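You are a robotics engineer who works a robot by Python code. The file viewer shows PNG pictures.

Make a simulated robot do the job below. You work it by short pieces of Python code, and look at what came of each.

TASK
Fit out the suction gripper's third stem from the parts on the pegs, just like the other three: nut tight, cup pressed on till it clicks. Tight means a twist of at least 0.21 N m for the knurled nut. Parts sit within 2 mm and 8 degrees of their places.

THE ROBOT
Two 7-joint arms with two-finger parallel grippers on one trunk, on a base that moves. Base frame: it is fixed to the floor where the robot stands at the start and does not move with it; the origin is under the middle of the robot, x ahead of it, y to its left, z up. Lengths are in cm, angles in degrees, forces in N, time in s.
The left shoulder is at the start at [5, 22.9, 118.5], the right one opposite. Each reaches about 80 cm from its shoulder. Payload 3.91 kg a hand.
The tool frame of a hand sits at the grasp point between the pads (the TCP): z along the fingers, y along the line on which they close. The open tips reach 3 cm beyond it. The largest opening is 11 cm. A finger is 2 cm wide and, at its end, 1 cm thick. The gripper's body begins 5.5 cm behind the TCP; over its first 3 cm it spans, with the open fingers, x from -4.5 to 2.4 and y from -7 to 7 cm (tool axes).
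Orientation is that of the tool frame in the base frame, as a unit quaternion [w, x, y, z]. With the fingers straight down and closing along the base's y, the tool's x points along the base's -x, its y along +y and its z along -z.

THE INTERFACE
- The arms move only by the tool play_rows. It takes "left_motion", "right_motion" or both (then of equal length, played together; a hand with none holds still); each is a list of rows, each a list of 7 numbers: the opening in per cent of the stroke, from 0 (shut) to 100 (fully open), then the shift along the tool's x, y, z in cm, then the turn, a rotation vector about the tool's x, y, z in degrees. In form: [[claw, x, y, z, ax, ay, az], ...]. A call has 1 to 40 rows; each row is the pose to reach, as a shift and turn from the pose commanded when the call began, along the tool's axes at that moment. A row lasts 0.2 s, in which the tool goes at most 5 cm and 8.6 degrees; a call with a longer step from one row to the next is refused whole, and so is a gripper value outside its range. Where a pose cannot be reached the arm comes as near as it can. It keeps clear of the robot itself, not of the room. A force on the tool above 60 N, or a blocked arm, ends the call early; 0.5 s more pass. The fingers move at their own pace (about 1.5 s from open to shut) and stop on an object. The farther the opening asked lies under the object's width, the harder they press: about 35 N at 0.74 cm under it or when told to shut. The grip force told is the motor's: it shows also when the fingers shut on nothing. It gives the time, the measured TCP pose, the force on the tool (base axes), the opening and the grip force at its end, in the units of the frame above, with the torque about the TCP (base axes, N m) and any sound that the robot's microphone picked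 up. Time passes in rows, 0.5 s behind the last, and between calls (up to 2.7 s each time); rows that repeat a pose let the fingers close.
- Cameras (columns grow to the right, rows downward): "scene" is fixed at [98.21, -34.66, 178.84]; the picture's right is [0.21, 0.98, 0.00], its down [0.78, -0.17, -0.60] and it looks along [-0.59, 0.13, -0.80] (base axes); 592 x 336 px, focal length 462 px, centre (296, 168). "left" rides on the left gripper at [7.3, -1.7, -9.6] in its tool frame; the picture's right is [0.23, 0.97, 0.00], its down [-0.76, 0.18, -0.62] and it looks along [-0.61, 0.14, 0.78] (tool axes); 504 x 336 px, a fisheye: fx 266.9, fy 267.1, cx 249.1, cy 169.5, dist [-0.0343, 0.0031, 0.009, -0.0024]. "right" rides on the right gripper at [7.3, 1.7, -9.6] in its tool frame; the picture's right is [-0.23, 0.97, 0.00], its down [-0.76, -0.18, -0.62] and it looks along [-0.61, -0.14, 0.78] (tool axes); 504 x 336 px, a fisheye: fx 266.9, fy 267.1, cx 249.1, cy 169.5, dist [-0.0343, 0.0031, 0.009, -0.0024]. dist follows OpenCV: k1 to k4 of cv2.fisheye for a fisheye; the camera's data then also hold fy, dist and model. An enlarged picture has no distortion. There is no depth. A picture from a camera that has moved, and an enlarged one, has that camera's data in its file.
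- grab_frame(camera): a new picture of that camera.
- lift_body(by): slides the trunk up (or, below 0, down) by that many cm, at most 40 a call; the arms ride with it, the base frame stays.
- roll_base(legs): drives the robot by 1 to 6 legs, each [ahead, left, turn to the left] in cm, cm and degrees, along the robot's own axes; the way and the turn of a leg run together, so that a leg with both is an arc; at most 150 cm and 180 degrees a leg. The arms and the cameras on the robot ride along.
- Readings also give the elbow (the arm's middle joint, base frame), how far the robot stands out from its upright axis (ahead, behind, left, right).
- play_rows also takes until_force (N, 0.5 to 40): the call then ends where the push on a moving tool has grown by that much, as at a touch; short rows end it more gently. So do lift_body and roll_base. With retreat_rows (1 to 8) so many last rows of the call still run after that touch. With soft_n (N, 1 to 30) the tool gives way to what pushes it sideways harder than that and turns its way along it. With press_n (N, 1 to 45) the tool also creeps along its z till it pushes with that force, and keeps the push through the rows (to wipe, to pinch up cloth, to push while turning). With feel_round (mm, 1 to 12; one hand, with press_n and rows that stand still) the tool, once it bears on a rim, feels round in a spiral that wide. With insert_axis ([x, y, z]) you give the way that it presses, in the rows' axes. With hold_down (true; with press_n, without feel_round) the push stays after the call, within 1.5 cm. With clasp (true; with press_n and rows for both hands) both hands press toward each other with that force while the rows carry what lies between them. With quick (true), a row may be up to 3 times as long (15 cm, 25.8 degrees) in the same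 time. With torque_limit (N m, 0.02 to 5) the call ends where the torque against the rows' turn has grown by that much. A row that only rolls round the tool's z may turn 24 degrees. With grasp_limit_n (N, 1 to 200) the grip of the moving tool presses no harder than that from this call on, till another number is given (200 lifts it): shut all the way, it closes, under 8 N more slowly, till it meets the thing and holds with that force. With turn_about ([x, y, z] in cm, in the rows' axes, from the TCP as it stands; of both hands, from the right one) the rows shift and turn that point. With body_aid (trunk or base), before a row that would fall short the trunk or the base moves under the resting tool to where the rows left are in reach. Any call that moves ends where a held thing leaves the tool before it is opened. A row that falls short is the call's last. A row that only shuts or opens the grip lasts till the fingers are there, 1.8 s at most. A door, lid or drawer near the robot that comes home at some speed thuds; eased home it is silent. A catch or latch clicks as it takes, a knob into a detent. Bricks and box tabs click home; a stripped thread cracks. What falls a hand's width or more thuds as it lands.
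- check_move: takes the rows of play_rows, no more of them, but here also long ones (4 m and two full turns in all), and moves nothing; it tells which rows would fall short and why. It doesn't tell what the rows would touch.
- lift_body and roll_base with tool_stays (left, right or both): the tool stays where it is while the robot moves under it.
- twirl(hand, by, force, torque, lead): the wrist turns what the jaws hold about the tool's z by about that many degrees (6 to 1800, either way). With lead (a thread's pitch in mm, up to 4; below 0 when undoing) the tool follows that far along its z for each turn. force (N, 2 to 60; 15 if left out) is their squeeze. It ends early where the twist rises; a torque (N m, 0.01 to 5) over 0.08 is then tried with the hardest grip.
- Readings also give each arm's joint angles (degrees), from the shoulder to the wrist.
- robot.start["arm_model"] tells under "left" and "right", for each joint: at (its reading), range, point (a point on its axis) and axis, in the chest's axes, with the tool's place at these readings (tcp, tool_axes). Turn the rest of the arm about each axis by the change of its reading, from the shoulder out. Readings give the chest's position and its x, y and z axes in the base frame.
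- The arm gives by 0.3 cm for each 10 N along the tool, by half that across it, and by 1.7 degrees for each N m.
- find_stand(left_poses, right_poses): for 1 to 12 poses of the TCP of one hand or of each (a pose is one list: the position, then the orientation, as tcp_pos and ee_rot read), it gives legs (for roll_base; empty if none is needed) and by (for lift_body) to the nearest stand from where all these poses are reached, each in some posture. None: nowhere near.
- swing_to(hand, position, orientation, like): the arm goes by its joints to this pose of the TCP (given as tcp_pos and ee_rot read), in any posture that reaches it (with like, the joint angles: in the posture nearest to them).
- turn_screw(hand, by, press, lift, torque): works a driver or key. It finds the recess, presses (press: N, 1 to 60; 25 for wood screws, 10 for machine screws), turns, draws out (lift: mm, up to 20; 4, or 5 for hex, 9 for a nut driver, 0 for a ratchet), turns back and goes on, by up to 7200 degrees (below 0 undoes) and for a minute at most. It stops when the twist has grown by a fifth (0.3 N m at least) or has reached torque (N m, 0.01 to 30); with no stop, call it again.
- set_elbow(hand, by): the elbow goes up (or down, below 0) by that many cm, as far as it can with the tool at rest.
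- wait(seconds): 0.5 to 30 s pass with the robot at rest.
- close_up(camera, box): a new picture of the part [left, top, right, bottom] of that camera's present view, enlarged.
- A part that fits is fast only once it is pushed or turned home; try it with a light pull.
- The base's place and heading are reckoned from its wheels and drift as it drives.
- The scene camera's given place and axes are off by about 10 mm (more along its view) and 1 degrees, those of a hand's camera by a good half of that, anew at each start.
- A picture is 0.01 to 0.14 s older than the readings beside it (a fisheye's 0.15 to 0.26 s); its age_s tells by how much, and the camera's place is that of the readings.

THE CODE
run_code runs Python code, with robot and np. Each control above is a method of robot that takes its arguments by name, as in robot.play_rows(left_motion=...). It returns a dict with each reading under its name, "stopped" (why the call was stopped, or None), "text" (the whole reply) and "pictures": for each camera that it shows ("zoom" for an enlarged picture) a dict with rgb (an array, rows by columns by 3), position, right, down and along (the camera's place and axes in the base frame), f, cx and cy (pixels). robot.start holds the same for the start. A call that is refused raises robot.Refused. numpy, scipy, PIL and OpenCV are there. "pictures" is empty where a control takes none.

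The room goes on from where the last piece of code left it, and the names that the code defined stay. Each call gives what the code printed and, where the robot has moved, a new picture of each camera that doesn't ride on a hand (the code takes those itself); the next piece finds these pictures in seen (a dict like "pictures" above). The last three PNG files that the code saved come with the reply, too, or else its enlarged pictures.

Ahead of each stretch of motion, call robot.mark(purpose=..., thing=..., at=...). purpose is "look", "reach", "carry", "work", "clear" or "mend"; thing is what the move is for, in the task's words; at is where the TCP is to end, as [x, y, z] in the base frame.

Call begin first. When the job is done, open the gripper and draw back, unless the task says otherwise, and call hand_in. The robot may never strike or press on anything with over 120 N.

Request:
begin()

```text
The code runs in /workdir/runs/start0.
clock: 0.0
left_tcp_pos: [41.66, 1.15, 120.62]
left_ee_rot: [-0.001, -0.001, 1.0, 0.001]
left_ft_force: [0.7, -0.3, 0.0]
left_moment: [0.02, 0.01, 0.02]
left_gripper_width: 11.0
left_grip_force: 0.1
left_joint angles: [117.2, 14.7, -86.4, 85.5, -64.1, 101.8, -105.6]
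left_elbow: [32.13, 29.05, 132.51]
right_tcp_pos: [18.92, -56.21, 99.83]
right_ee_rot: [-0.001, 0.0, 1.0, 0.001]
right_ft_force: [-0.2, -1.1, 0.7]
right_moment: [-0.02, -0.05, -0.02]
right_gripper_width: 11.0
right_grip_force: 0.1
right_joint angles: [52.5, 127.2, -72.7, 115.3, 104.6, -68.7, -11.3]
right_elbow: [-8.22, -48.68, 129.34]
trunk travel left (down, up): [-40.5, 9.8]
robot x, y, heading: [0.16, 0.05, 0.0]
stands out: [46.2, 29.5, 34.7, 63.2]
chest position: [0.06, -0.04, 118.42]
chest axes: [[1.0, 0.0, 0.0], [0.0, 1.0, 0.0], [0.0, 0.0, 1.0]]
at 0 s; pictures: scene
```

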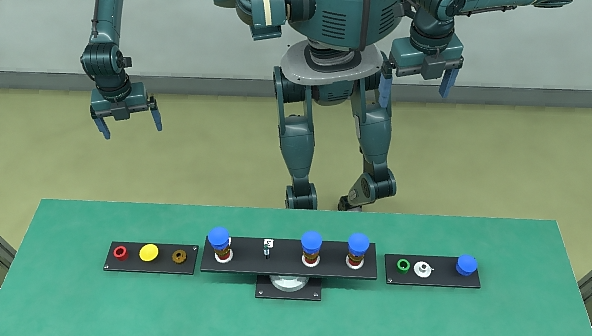

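```python
from PIL import Image
print(robot.start.keys())
print(robot.start['arm_model'])
def save(p,name): Image.fromarray(np.asarray(p['rgb']).astype(np.uint8)).save(name)
for i,b in enumerate([[195,215,385,315],[95,225,205,290],[380,235,490,300]]):
    r=robot.close_up(camera='scene',box=b)
    p=r['pictures']['zoom']; print({k:v for k,v in p.items() if k!='rgb'},p['rgb'].shape)
    save(p,f'z{i}.png')
```

```text
dict_keys(['stopped', 'text', 'clock', 'left_tcp_pos', 'left_ee_rot', 'left_ft_force', 'left_moment', 'left_gripper_width', 'left_grip_force', 'left_joint angles', 'left_elbow', 'right_tcp_pos', 'right_ee_rot', 'right_ft_force', 'right_moment', 'right_gripper_width', 'right_grip_force', 'right_joint angles', 'right_elbow', 'trunk travel left (down, up)', 'robot x, y, heading', 'stands out', 'chest position', 'chest axes', 'pictures', 'arm_model'])
{'left': {'at': [117.25, 14.73, -86.44, 85.5, -64.08, 101.82, -105.56], 'range': [[-66.0, 170.0], [-23.0, 147.0], [-147.0, 147.0], [2.0, 144.0], [-164.0, 164.0], [-115.0, 115.0], [-172.0, 172.0]], 'point': [[5.0, 16.46, 0.0], [5.0, 22.9, 0.0], [13.0, 25.27, 4.12], [32.05, 28.85, 14.07], [36.27, 20.47, 16.9], [41.65, 1.24, 21.1], [41.66, 1.24, 15.6]], 'axis': [[0.0, -1.0, 0.0], [-0.4579, 0.0, 0.889], [-0.8598, -0.2543, -0.4428], [0.471, -0.0601, -0.8801], [-0.2641, 0.9423, -0.2057], [0.9629, 0.2699, 0.0002], [-0.0005, 0.0008, 1.0]], 'slides': [False, False, False, False, False, False, False], 'tcp': [41.66, 1.23, 2.1], 'tool_axes': [[-1.0, -0.0017, -0.0005], [-0.0017, 1.0, -0.0008], [0.0005, -0.0008, -1.0]]}, 'right': {'at': [52.48, 127.19, -72.69, 115.25, 104.64, -68.75, -11.27], 'range': [[-66.0, 170.0], [-23.0, 147.0], [-147.0, 147.0], [2.0, 144.0], [-164.0, 164.0], [-115.0, 115.0], [-172.0, 172.0]], 'point': [[5.0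, -16.46, 0.0], [5.0, -22.9, 0.0], [0.54, -30.31, 3.42], [-8.29, -48.75, 10.96], [0.28, -52.43, 7.95], [18.93, -56.15, 0.56], [18.93, -56.15, -4.94]], 'axis': [[0.0, -1.0, 0.0], [-0.609, 0.0, -0.7932], [-0.4795, -0.7966, 0.3682], [0.3934, 0.1799, 0.9016], [0.914, -0.1821, -0.3625], [-0.1952, -0.9808, 0.0005], [0.0, -0.0005, -1.0]], 'slides': [False, False, False, False, False, False, False], 'tcp': [18.93, -56.16, -18.44], 'tool_axes': [[-1.0, -0.0002, 0.0], [-0.0002, 1.0, -0.0005], [0.0, -0.0005, -1.0]]}}
{'position': array([ 98.21, -34.66, 178.84]), 'right': array([0.2093, 0.9778, 0.    ]), 'down': array([ 0.7805, -0.1671, -0.6024]), 'along': array([-0.589 ,  0.1261, -0.7982]), 'f': 1438.2, 'cx': 314.7, 'cy': -134.2, 'age_s': 0.026} (336, 592, 3)
{'position': array([ 98.21, -34.66, 178.84]), 'right': array([0.2093, 0.9778, 0.    ]), 'down': array([ 0.7805, -0.1671, -0.6024]), 'along': array([-0.589 ,  0.1261, -0.7982]), 'f': 2386.0, 'cx': 1050.7, 'cy': -294.6, 'age_s': 0.026} (336, 592, 3)
{'position': array([ 98.21, -34.66, 178.84]), 'right': array([0.2093, 0.9778, 0.    ]), 'down': array([ 0.7805, -0.1671, -0.6024]), 'along': array([-0.589 ,  0.1261, -0.7982]), 'f': 2386.0, 'cx': -422.5, 'cy': -346.3, 'age_s': 0.026} (336, 592, 3)
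at 0 s; pictures: z0.png, z1.png, z2.png
```

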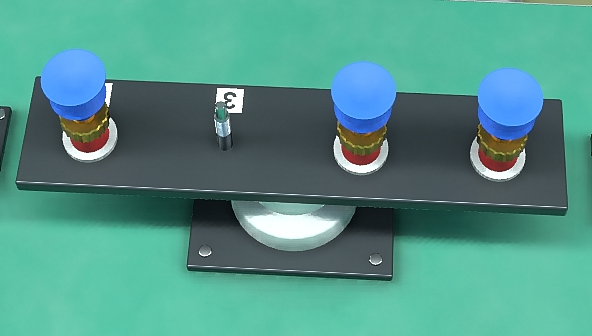

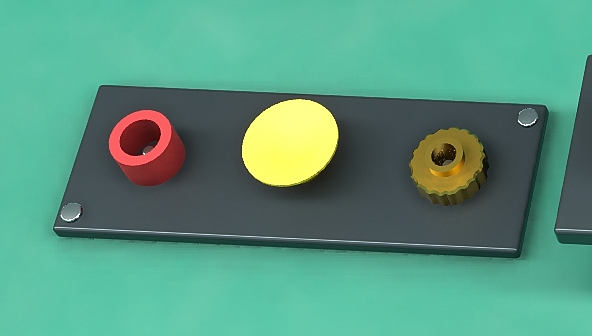

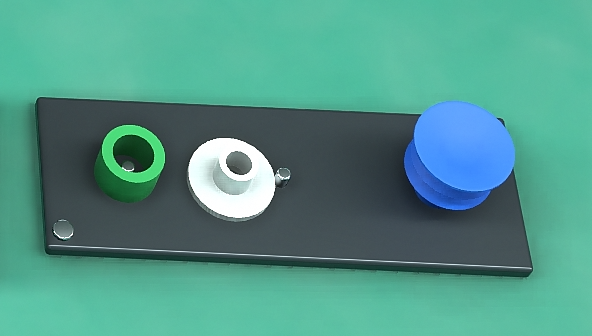

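```python
Z={}
def cu(cam,b,name):
    r=robot.close_up(camera=cam,box=b)
    p=r['pictures']['zoom']; Z[name]=p
    im=Image.fromarray(np.asarray(p['rgb']).astype(np.uint8)); im=im.resize((im.width*2,im.height*2),Image.LANCZOS); im.save(name+'.png')
    return p
cu('scene',[195,220,285,271],'a')
cu('scene',[290,225,380,276],'b')
cu('scene',[390,245,480,296],'c')
```

```text
at 0 s; pictures: a.png, b.png, c.png
```

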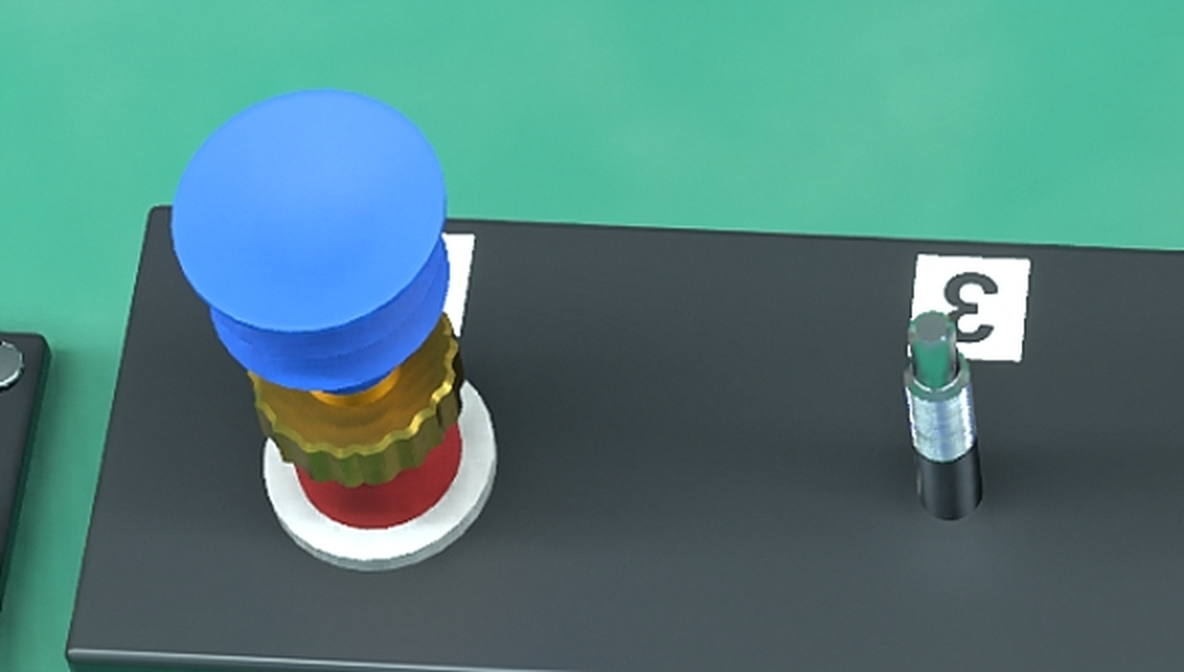

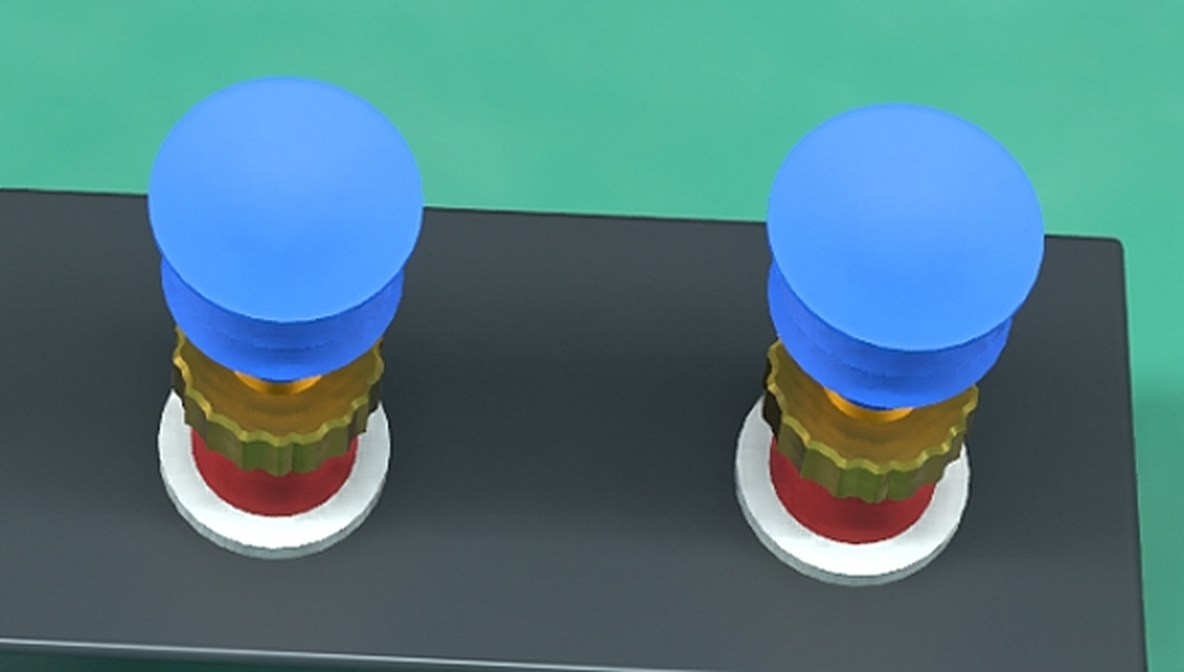

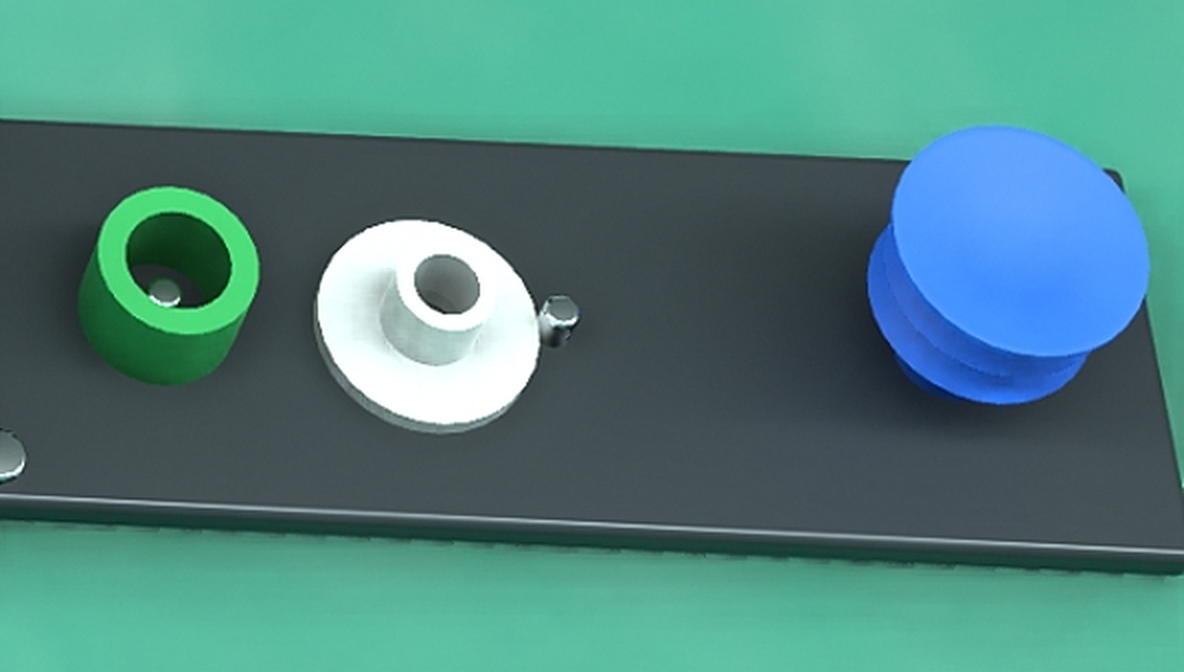

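```python
F={}
for c in ['left','right']:
    r=robot.grab_frame(camera=c); p=r['pictures'][c]; F[c]=p
    print({k:v for k,v in p.items() if k!='rgb'})
    im=Image.fromarray(p['rgb']); im.resize((1008,672),Image.LANCZOS).save(c+'.png')
cu('scene',[105,230,195,281],'d')
```

```text
{'position': array([ 34.41,  -0.31, 130.05]), 'right': array([-0.23  ,  0.9732, -0.0014]), 'down': array([0.7603, 0.1806, 0.624 ]), 'along': array([ 0.6075,  0.1425, -0.7814]), 'f': 266.9, 'cx': 249.1, 'cy': 169.5, 'fy': 267.1, 'dist': array([-0.0343,  0.0031,  0.009 , -0.0024]), 'model': 'fisheye', 'age_s': 0.235}
{'position': array([ 11.62, -54.42, 109.58]), 'right': array([ 0.2273,  0.9738, -0.0024]), 'down': array([ 0.761 , -0.1762,  0.6244]), 'along': array([ 0.6076, -0.1438, -0.7811]), 'f': 266.9, 'cx': 249.1, 'cy': 169.5, 'fy': 267.1, 'dist': array([-0.0343,  0.0031,  0.009 , -0.0024]), 'model': 'fisheye', 'age_s': 0.191}
at 0 s; pictures: left.png, right.png, d.png
```

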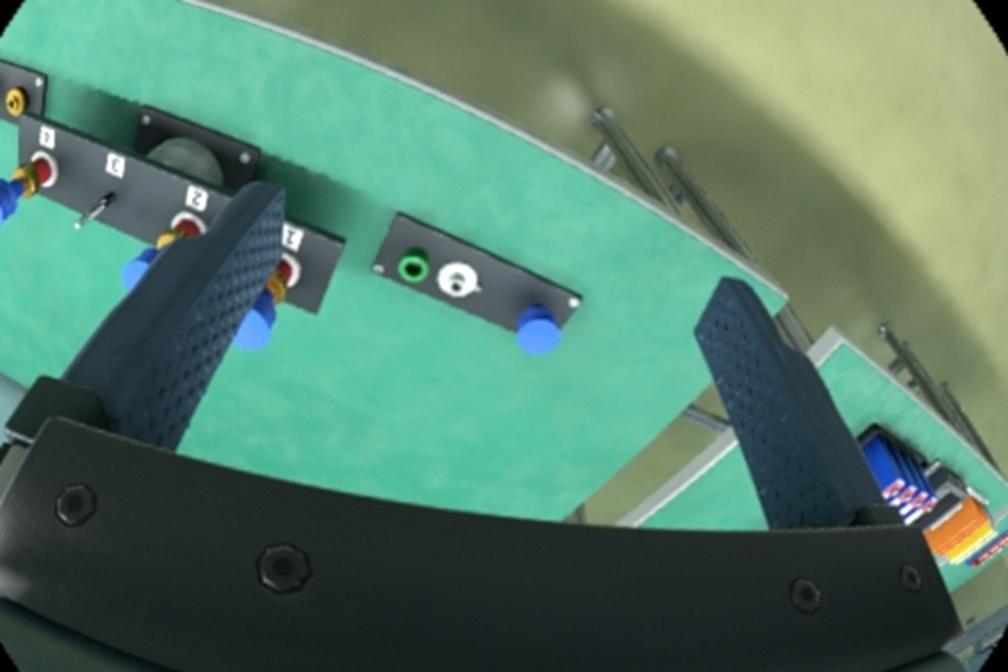

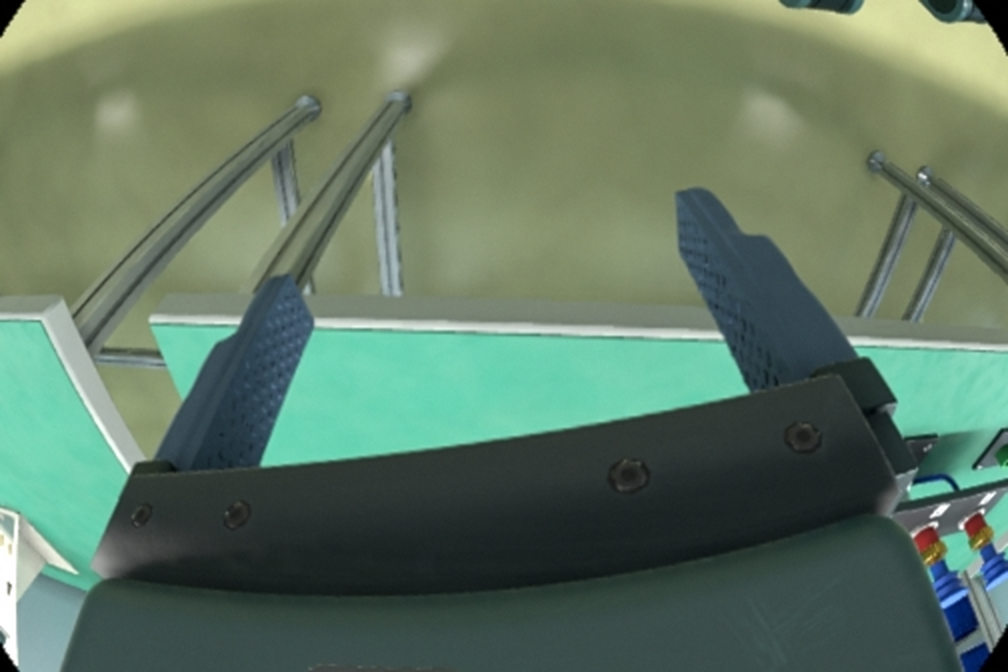

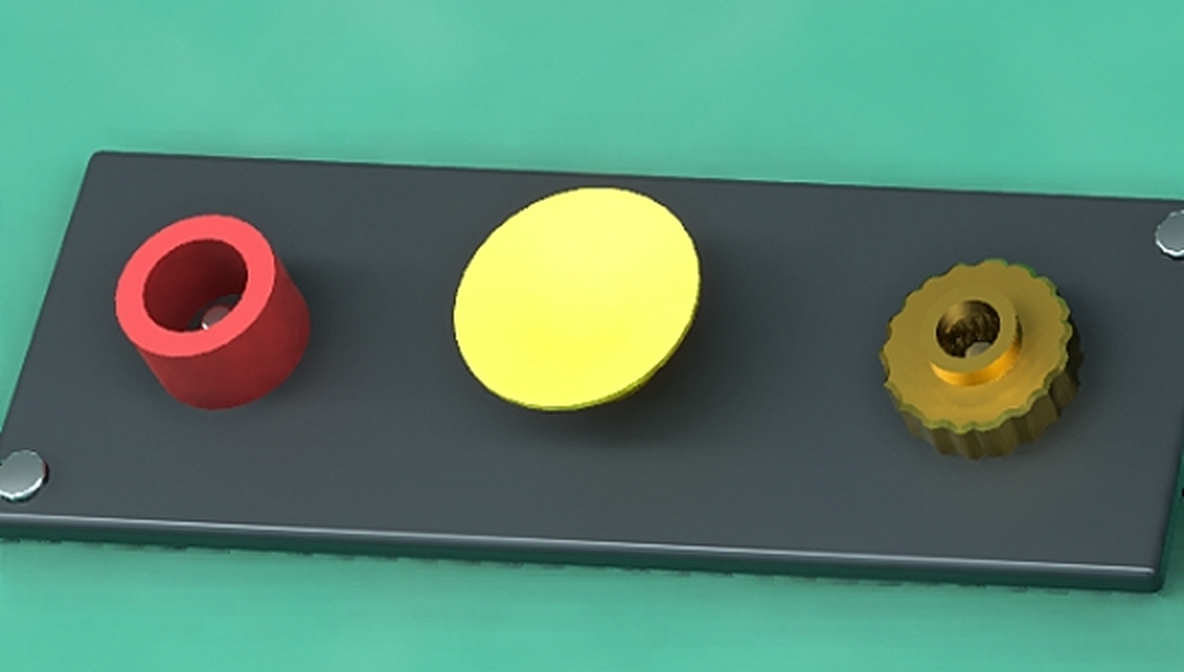

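```python
p=cu('left',[180,95,300,185],'e'); print({k:v for k,v in p.items() if k!='rgb'},p['rgb'].shape)
p=cu('left',[0,25,140,135],'f')
p=cu('right',[420,240,504,330],'g')
```

```text
{'position': array([ 34.41,  -0.31, 130.05]), 'right': array([-0.23  ,  0.9732, -0.0014]), 'down': array([0.7603, 0.1806, 0.624 ]), 'along': array([ 0.6075,  0.1425, -0.7814]), 'f': 1065.5, 'cx': 291.3, 'cy': 377.0, 'age_s': 0.235} (504, 504, 3)
at 0 s; pictures: e.png, f.png, g.png
```

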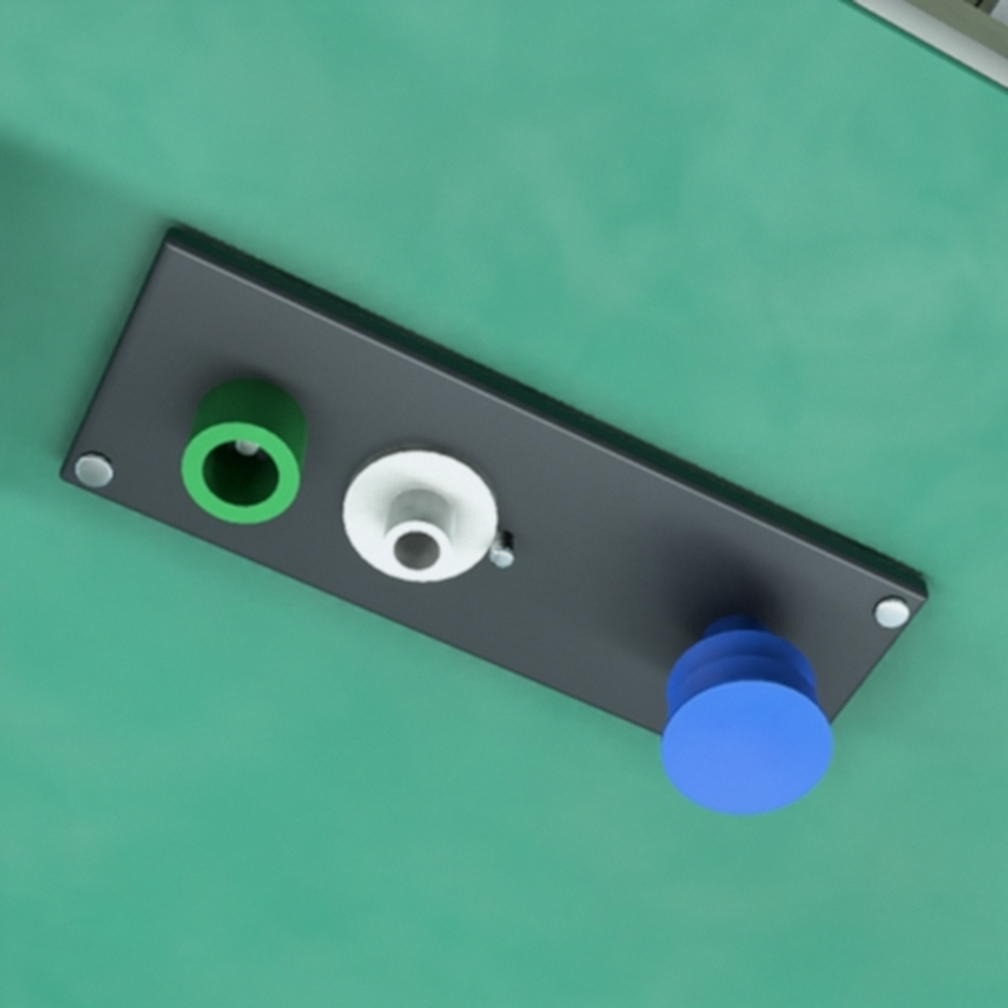

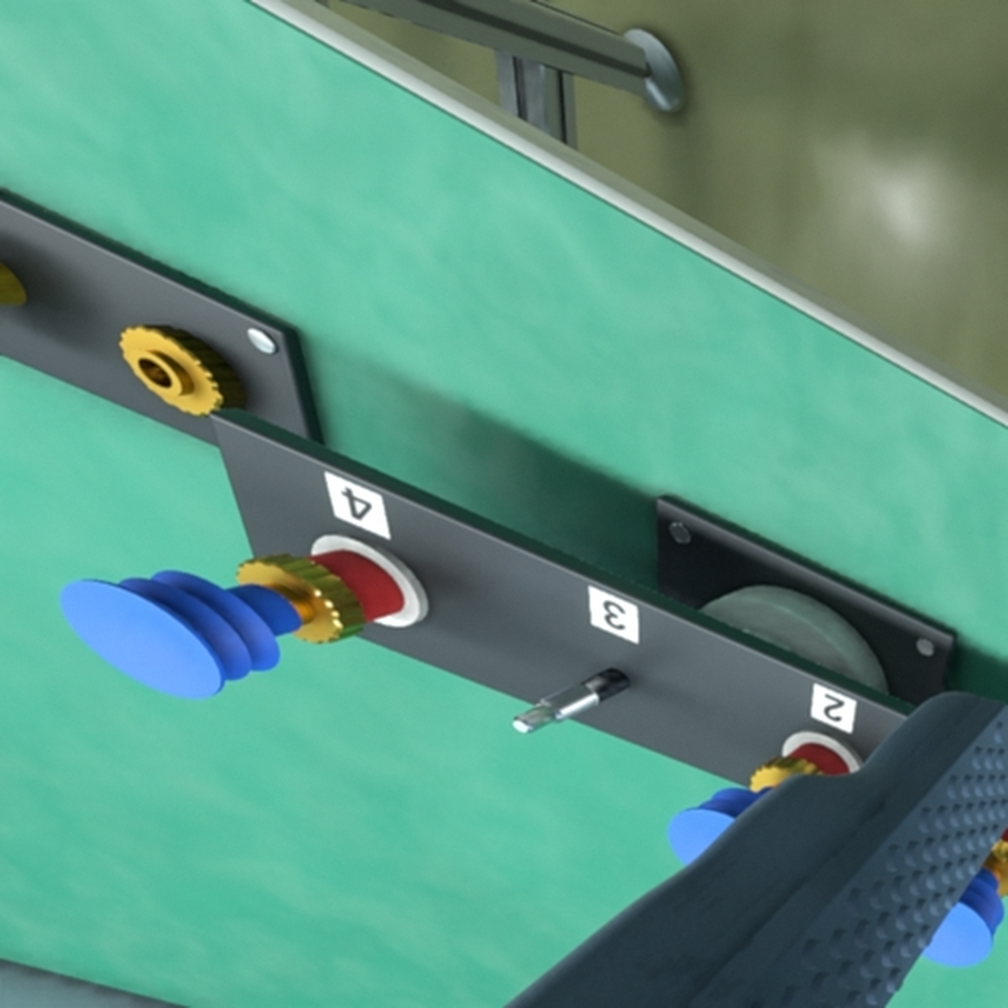

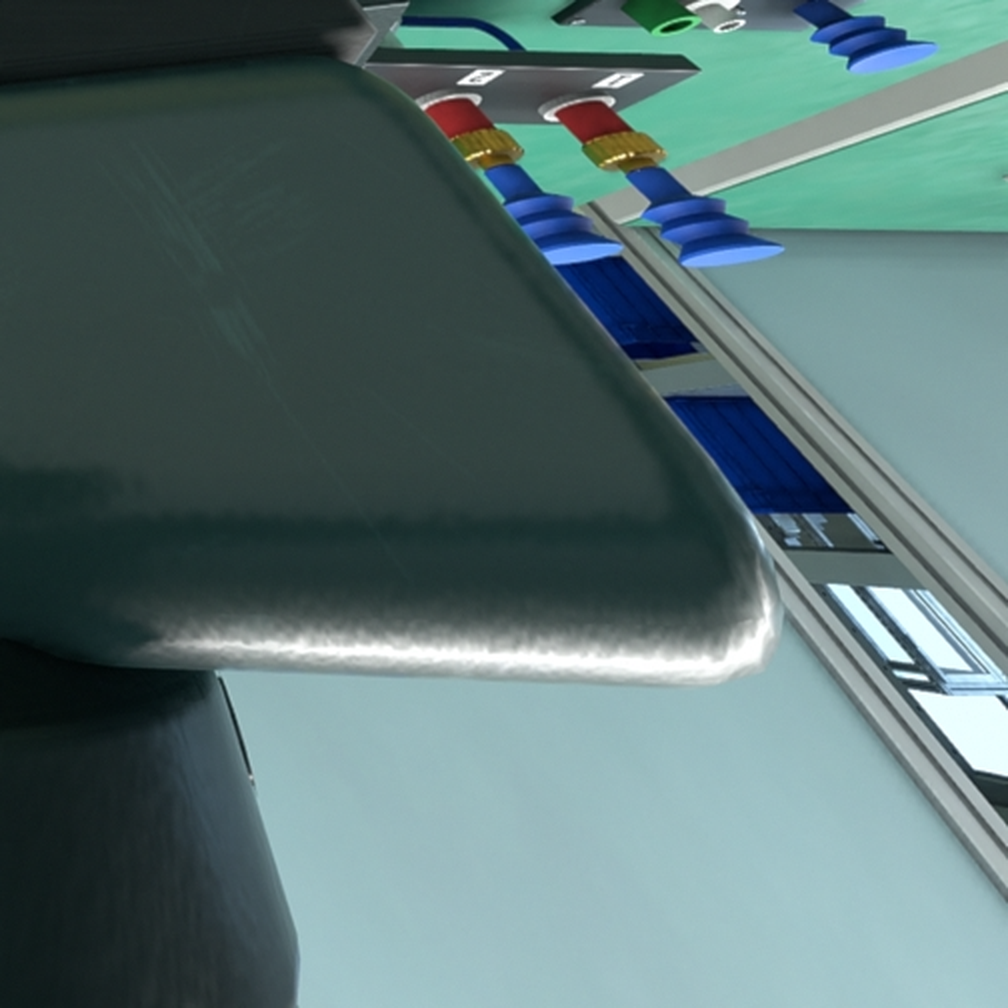

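```python
import cv2
from scipy.spatial.transform import Rotation as Rot
def ray(p,u,v,s=2):
    u=u/s; v=v/s
    if p.get('model')=='fisheye':
        K=np.array([[p['f'],0,p['cx']],[0,p['fy'],p['cy']],[0,0,1]])
        x,y=cv2.fisheye.undistortPoints(np.array([[[u,v]]],float),K,np.array(p['dist']))[0,0]
    else:
        x=(u-p['cx'])/p['f']; y=(v-p['cy'])/p['f']
    d=np.array(p['along'])+x*np.array(p['right'])+y*np.array(p['down'])
    return np.array(p['position'],float),d/np.linalg.norm(d)
def tri(*rs):
    A=np.zeros((3,3));b=np.zeros(3)
    for o,d in rs:
        M=np.eye(3)-np.outer(d,d);A+=M;b+=M@o
    X=np.linalg.solve(A,b)
    return X.round(2),[round(float(np.linalg.norm(np.cross(X-o,d))),2) for o,d in rs]
def atz(r,z):
    o,d=r; return o+d*(z-o[2])/d[2]
def proj(p,X,s=2):
    d=np.array(X,float)-np.array(p['position']); 
    x=d@np.array(p['right']);y=d@np.array(p['down']);z=d@np.array(p['along'])
    return np.stack([(p['cx']+p['f']*x/z)*s,(p['cy']+p['f']*y/z)*s],-1)
T={
'green top':(('c',178,260),('e',241,472)),
'white top':(('c',446,286),('e',417,549)),
'peg':(('c',561,311),('e',502,556)),
'blue top':(('c',1020,241),('e',747,747),('g',890,57)),
'rivet':(('c',2,453),('e',93,469)),
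'stem top':(('a',932,328),('f',523,724)),
'stem base':(('a',950,495),('f',617,680)),
'cup4':(('a',309,211),('f',142,637)),
'nut top':(('d',969,328),('f',156,372)),
'lab3':(('a',970,307),('f',614,614)),
'cup1':(('b',906,226),('g',731,254)),
}
for k,v in T.items(): print(k,tri(*[ray(Z[n],u,w) for n,u,w in v]))
```

```text
green top (array([61.06, -2.61, 87.35]), [0.5, 0.5])
white top (array([62.31,  1.67, 87.15]), [0.58, 0.58])
peg (array([62.7 ,  3.78, 86.12]), [0.59, 0.59])
blue top (array([64.5 , 10.07, 89.55]), [0.67, 0.81, 0.26])
rivet (array([62.96, -6.08, 85.58]), [0.4, 0.4])
stem top (array([ 55.58, -31.66,  97.99]), [0.13, 0.13])
stem base (array([ 55.62, -31.67,  92.53]), [0.13, 0.13])
cup4 (array([ 53.17, -40.42, 101.02]), [0.4, 0.4])
nut top (array([ 48.22, -50.38,  87.67]), [0.5, 0.5])
lab3 (array([ 52.37, -30.83,  92.4 ]), [0.18, 0.18])
cup1 (array([ 59.97, -14.16, 100.44]), [0.17, 0.17])
at 0 s; pictures: none, as the robot has not moved
```

```python
S=robot.start['pictures']['scene']
for uv in [(41,199),(556,220)]: print(atz(ray(S,*uv,s=1),84.7))
for uv in [(190,3),(785,298)]: print(atz(ray(F['left'],*uv),84.7))
for uv in [(152,315),(1000,340)]: print(atz(ray(F['right'],*uv),84.7))
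print('red',atz(ray(Z['d'],196,285),87.4),'yellow',atz(ray(Z['d'],577,297),88))
def quat(R): 
    q=Rot.from_matrix(R).as_quat(); return [float(q[3]),float(q[0]),float(q[1]),float(q[2])]
def mat(q): return Rot.from_quat([q[1],q[2],q[3],q[0]]).as_matrix()
R0=np.diag([-1.,1,-1])
def Rd(yaw): return Rot.from_euler('z',yaw,degrees=True).as_matrix()@R0
q=quat(Rd(-15))
r=robot.find_stand(left_poses=[[62.3,1.7,88.8]+q,[64.5,10.1,89]+q,[55.6,-31.7,96]+q,[55.6,-31.7,108]+q],right_poses=[[48.2,-50.4,88.8]+q,[45,-63.5,88.8]+q,[55.6,-31.7,96]+q,[55.6,-31.7,108]+q])
print(r['text'])
cu('scene',[230,20,430,220],'h')
```

```text
[ 24.99916079 -82.39863791  84.7       ]
[56.55812692 36.86718006 84.7       ]
[ 38.70629486 -27.62141263  84.7       ]
[56.26041646 38.47490813 84.7       ]
[ 23.59635684 -81.57424455  84.7       ]
[ 41.38536983 -14.52097999  84.7       ]
red [ 45.05591189 -62.60033272  87.4       ] yellow [ 46.94115845 -56.27936743  88.        ]
legs: [[22.5, -15.0, 0.0]]
by: 0.0
at 0 s; pictures: scene, h.png
```

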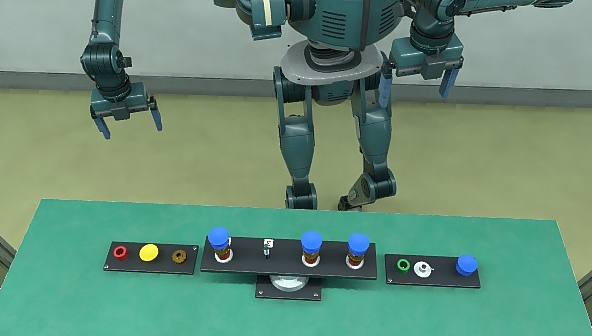

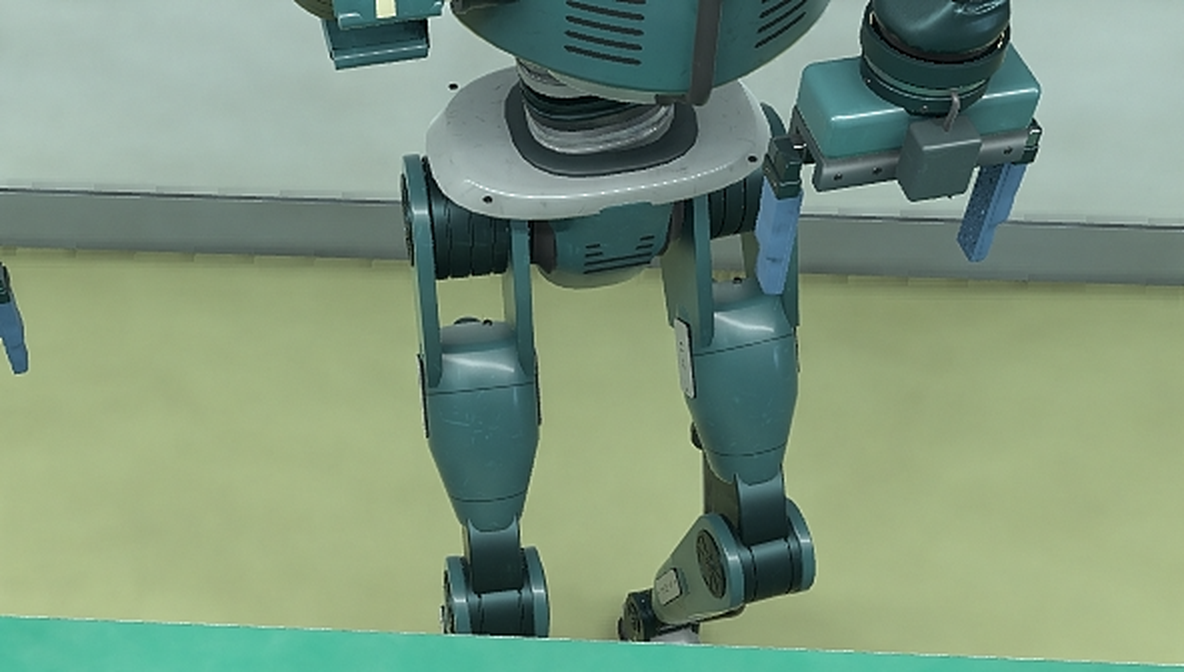

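```python
robot.mark(purpose='reach',thing='white flanged bush',at=[54.7,-26.1,120.6])
r=robot.roll_base(legs=[[16.2,-14.3,-15.2]])
print(r['text'])
st=r
for c in ['left','right']:
    p=robot.grab_frame(camera=c)['pictures'][c]; F[c]=p
    Image.fromarray(p['rgb']).resize((1008,672),Image.LANCZOS).save(c+'.png')
```

```text
clock: 2.2
left_tcp_pos: [54.94, -25.9, 120.63]
left_ee_rot: [0.0, 0.126, 0.992, 0.0]
left_ft_force: [0.1, 0.4, -0.5]
left_moment: [0.03, 0.02, 0.0]
left_gripper_width: 11.0
left_grip_force: 0.1
left_joint angles: [117.3, 14.7, -86.4, 85.5, -64.1, 101.8, -105.6]
left_elbow: [52.68, 3.24, 132.47]
right_tcp_pos: [18.47, -75.74, 100.01]
right_ee_rot: [0.0, 0.127, 0.992, 0.0]
right_ft_force: [0.4, -0.1, 0.4]
right_moment: [0.04, 0.0, -0.05]
right_gripper_width: 11.0
right_grip_force: 0.1
right_joint angles: [52.5, 127.2, -72.7, 115.3, 104.6, -68.7, -11.3]
right_elbow: [-5.79, -61.77, 129.53]
trunk travel left (down, up): [-40.5, 9.8]
robot x, y, heading: [14.63, -16.71, -14.5]
stands out: [46.2, 29.5, 34.7, 63.2]
chest position: [14.32, -16.69, 118.59]
chest axes: [[0.9676, -0.2523, -0.0002], [0.2523, 0.9676, 0.0003], [0.0001, -0.0003, 1.0]]
at 2 s; pictures: scene, left.png, right.png
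```

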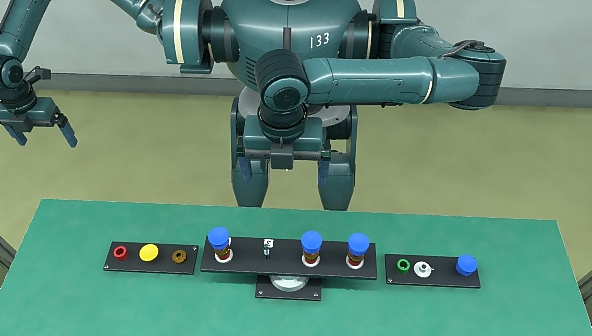

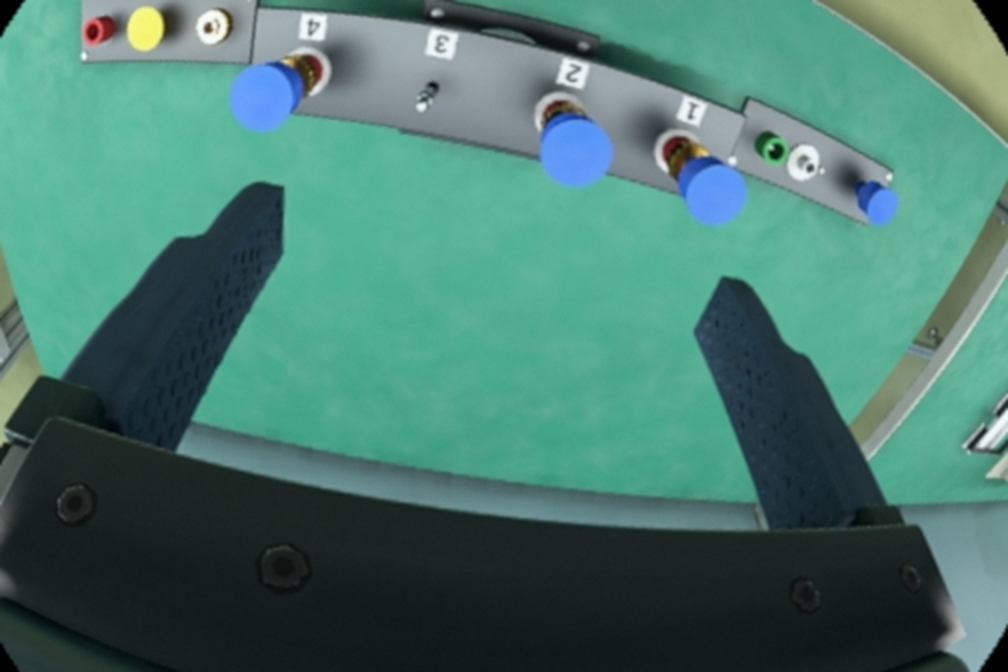

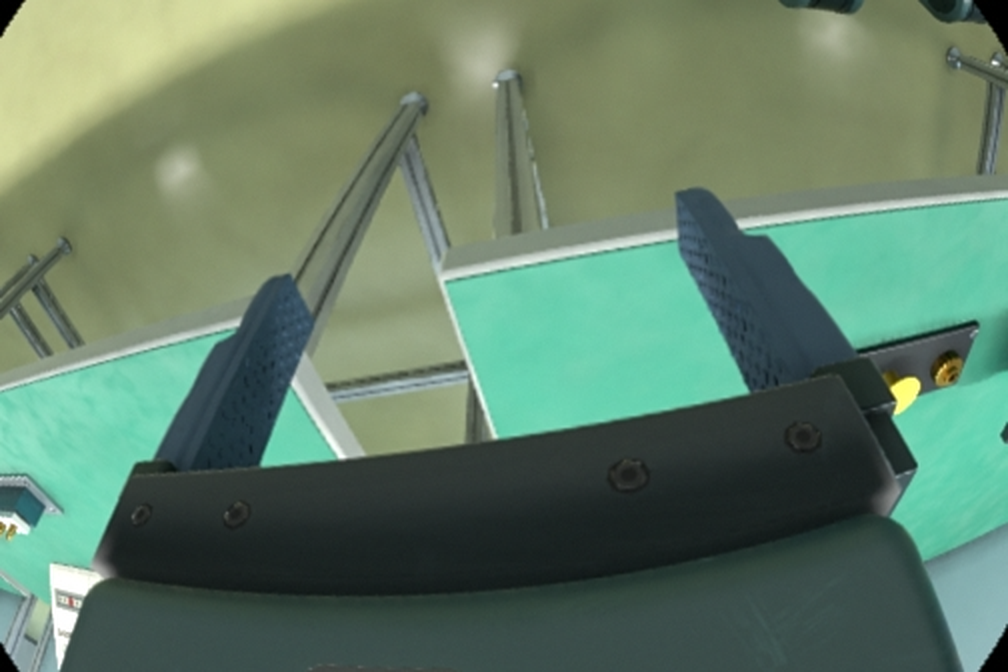

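```python
AM=robot.start['arm_model']
def fk(hand,st):
    m=AM[hand]; q=np.array(st[hand+'_joint angles'])-np.array(m['at'])
    R=np.eye(3); t=np.zeros(3)
    for a,pt,dq in zip(m['axis'],m['point'],q):
        a=np.array(a)/np.linalg.norm(a); Ri=Rot.from_rotvec(a*np.radians(dq)).as_matrix(); pt=np.array(pt)
        t=t+R@(pt-Ri@pt); R=R@Ri
    return R@np.array(m['tcp'])+t, R@np.array(m['tool_axes']).T
RC=Rot.from_euler('z',-14.57,degrees=True).as_matrix(); PC=np.array([14.4,-16.68,118.52])
def fkb(hand,st):
    p,R=fk(hand,st); return PC+RC@p, RC@R
for h in ['left','right']: print(fkb(h,st),st[h+'_tcp_pos'])
def cu(cam,b,name,show=True):
    r=robot.close_up(camera=cam,box=[int(x) for x in b])
    p=dict(r['pictures']['zoom']); p['st']={k:v for k,v in st.items() if k not in('pictures','text')}; p['cam']=cam; Z[name]=p
    if show:
        im=Image.fromarray(np.asarray(p['rgb']).astype(np.uint8)); im=im.resize((im.width*2,im.height*2),Image.LANCZOS); im.save(name+'.png')
    return p
cu('left',[175,5,255,75],'L1_stem')
cu('left',[360,40,460,125],'L1_lb')
cu('left',[105,0,305,100],'L1_bar')
cu('left',[260,20,380,120],'L1_12',False)
cu('left',[35,0,135,40],'L1_rb',False)
cu('right',[425,150,504,215],'R1_rb',False)
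print({k:v for k,v in Z['L1_stem'].items() if k not in('rgb','st')})
```

```text
(array([ 55.01092116, -25.99811905, 120.6663126 ]), array([[-0.96791594,  0.2512753 ,  0.00155537],
       [ 0.25127271,  0.96791646, -0.00185616],
       [-0.00197323, -0.00140493, -0.99999751]])) [54.94, -25.9, 120.63]
(array([ 18.60853682, -75.78659133, 100.07688152]), array([[-9.68232396e-01,  2.50051641e-01,  5.09253596e-04],
       [ 2.50050908e-01,  9.68232147e-01, -1.15228464e-03],
       [-7.81306173e-04, -9.88339996e-04, -9.99999331e-01]])) [18.47, -75.74, 100.01]
{'position': array([ 47.57, -25.64, 130.26]), 'right': array([ 2.490e-02,  9.997e-01, -5.000e-04]), 'down': array([ 0.7816, -0.0191,  0.6235]), 'along': array([ 0.6233, -0.016 , -0.7818]), 'f': 1346.6, 'cx': 460.6, 'cy': 1003.7, 'age_s': 0.246, 'cam': 'left'}
at 2 s; pictures: L1_stem.png, L1_lb.png, L1_bar.png
```

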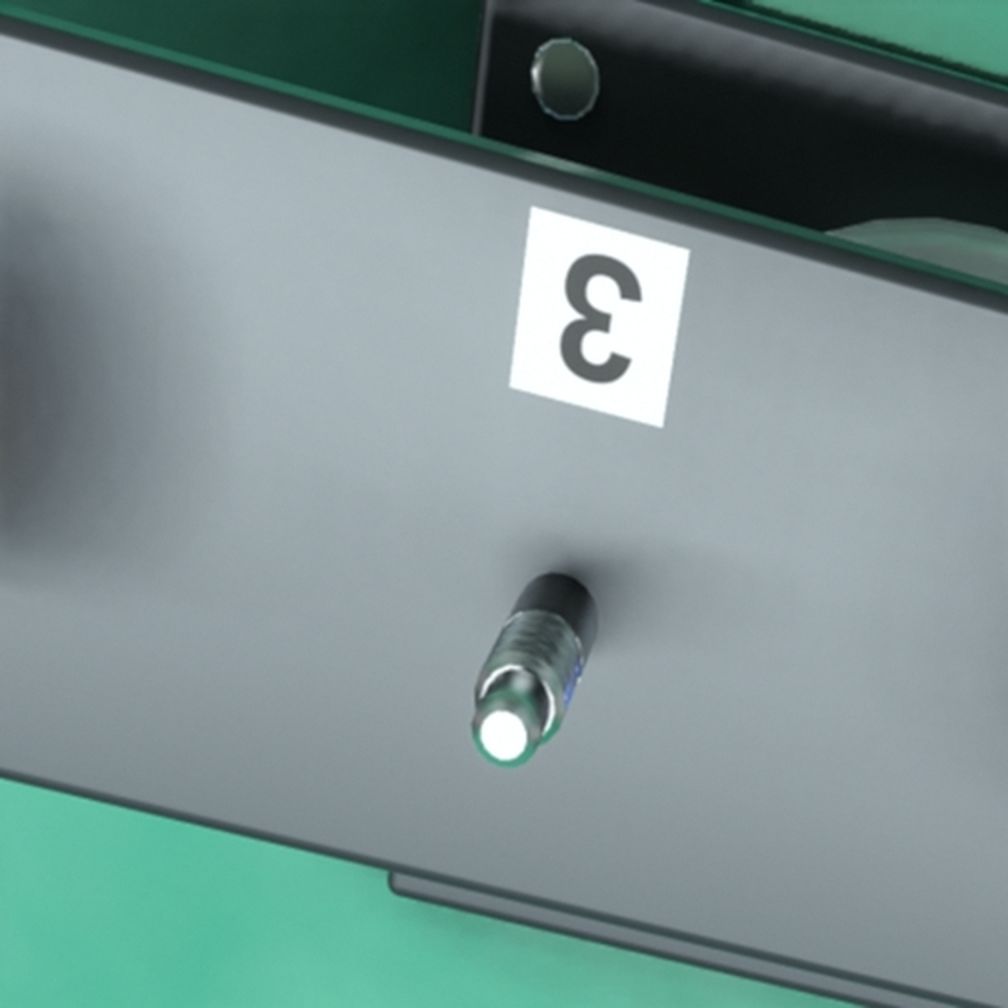

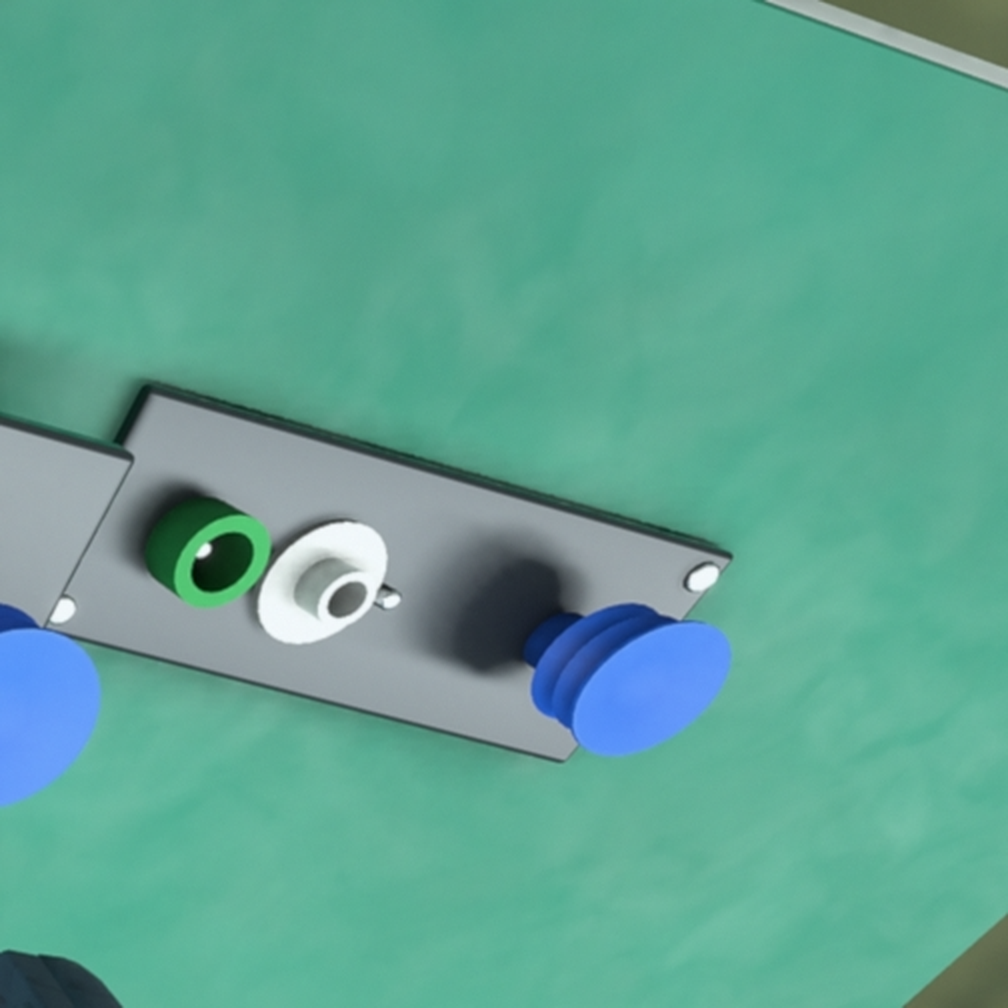

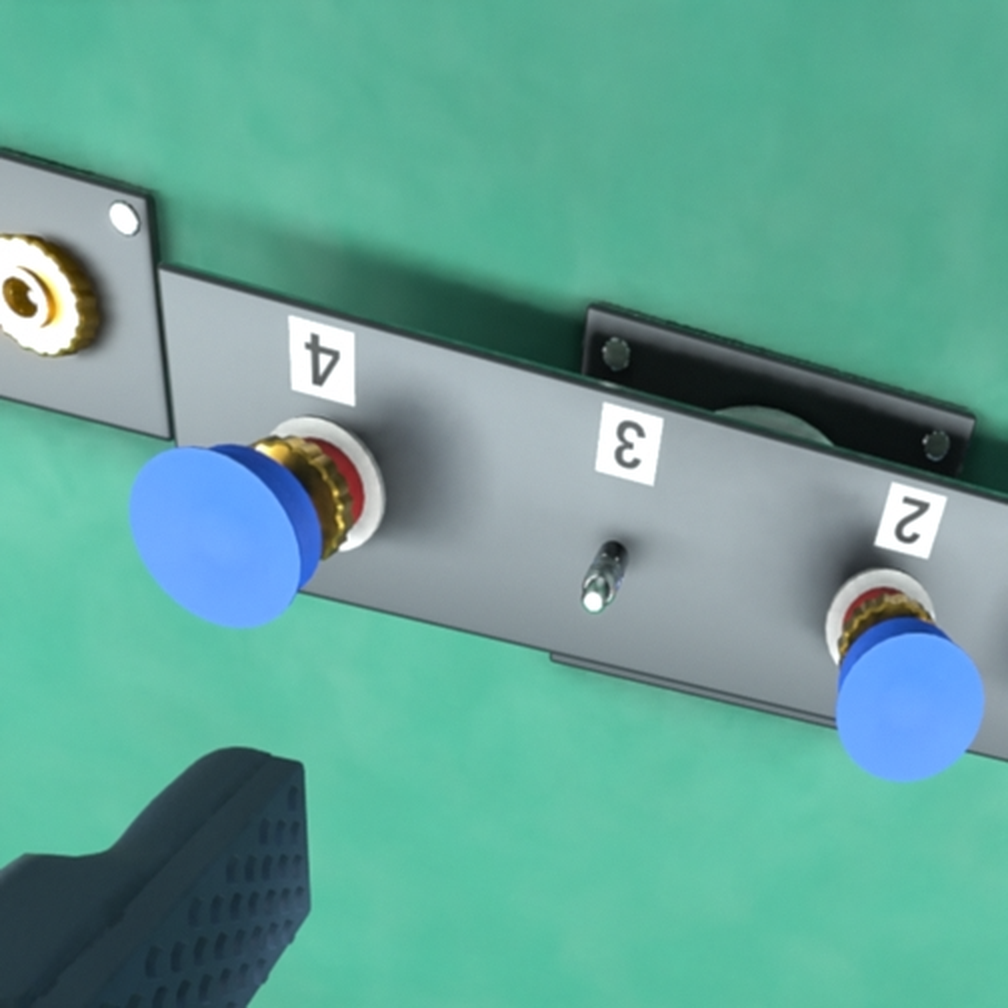

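```python
T={
'green top':(('L1_lb',222,560),('e',241,472)),
'white top':(('L1_lb',347,599),('e',417,549)),
'peg':(('L1_lb',391,601),('e',502,556)),
'blue top':(('L1_lb',651,688),('e',747,747)),
'rivet':(('L1_lb',62,610),('e',93,469)),
'rivet2':(('L1_lb',703,577),('e',891,613)),
'stem top':(('L1_stem',503,735),('f',523,724)),
'stem base':(('L1_stem',556,617),('f',617,680)),
'cup4':(('L1_bar',216,537),('f',142,637)),
'nut top':(('L1_bar',21,295),('f',156,372)),
'rivet3':(('L1_bar',123,217),('f',260,340)),
'lab3':(('L1_stem',600,317),('f',614,614)),
}
for k,v in T.items(): print(k,tri(*[ray(Z[n],u,w) for n,u,w in v]))
cu('left',[85,80,165,160],'Lf_a')
cu('left',[330,125,410,205],'Lf_b')
cu('right',[95,125,175,205],'Rf_a',False)
cu('right',[325,80,405,160],'Rf_b',False)
Image.fromarray(np.hstack([Z['Rf_a']['rgb'],Z['Rf_b']['rgb']])).resize((2016,1008),Image.LANCZOS).save('Rf.png')
```

```text
green top (array([59.86, -2.05, 89.66]), [0.02, 0.02])
white top (array([61.1 ,  2.1 , 89.47]), [0.05, 0.05])
peg (array([61.52,  4.12, 88.45]), [0.06, 0.06])
blue top (array([63.09, 10.29, 91.82]), [0.02, 0.02])
rivet (array([61.72, -5.42, 87.89]), [0.07, 0.07])
rivet2 (array([61.24, 13.59, 87.95]), [0.02, 0.02])
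stem top (array([ 54.64, -30.32,  99.46]), [0.09, 0.09])
stem base (array([ 54.58, -30.27,  94.34]), [0.04, 0.04])
cup4 (array([ 52.26, -38.98, 102.36]), [0.11, 0.11])
nut top (array([ 47.51, -49.01,  89.24]), [0.08, 0.08])
rivet3 (array([ 45.65, -45.68,  87.74]), [0.08, 0.08])
lab3 (array([ 51.48, -29.46,  94.25]), [0.08, 0.08])
at 2 s; pictures: Lf_a.png, Lf_b.png
```

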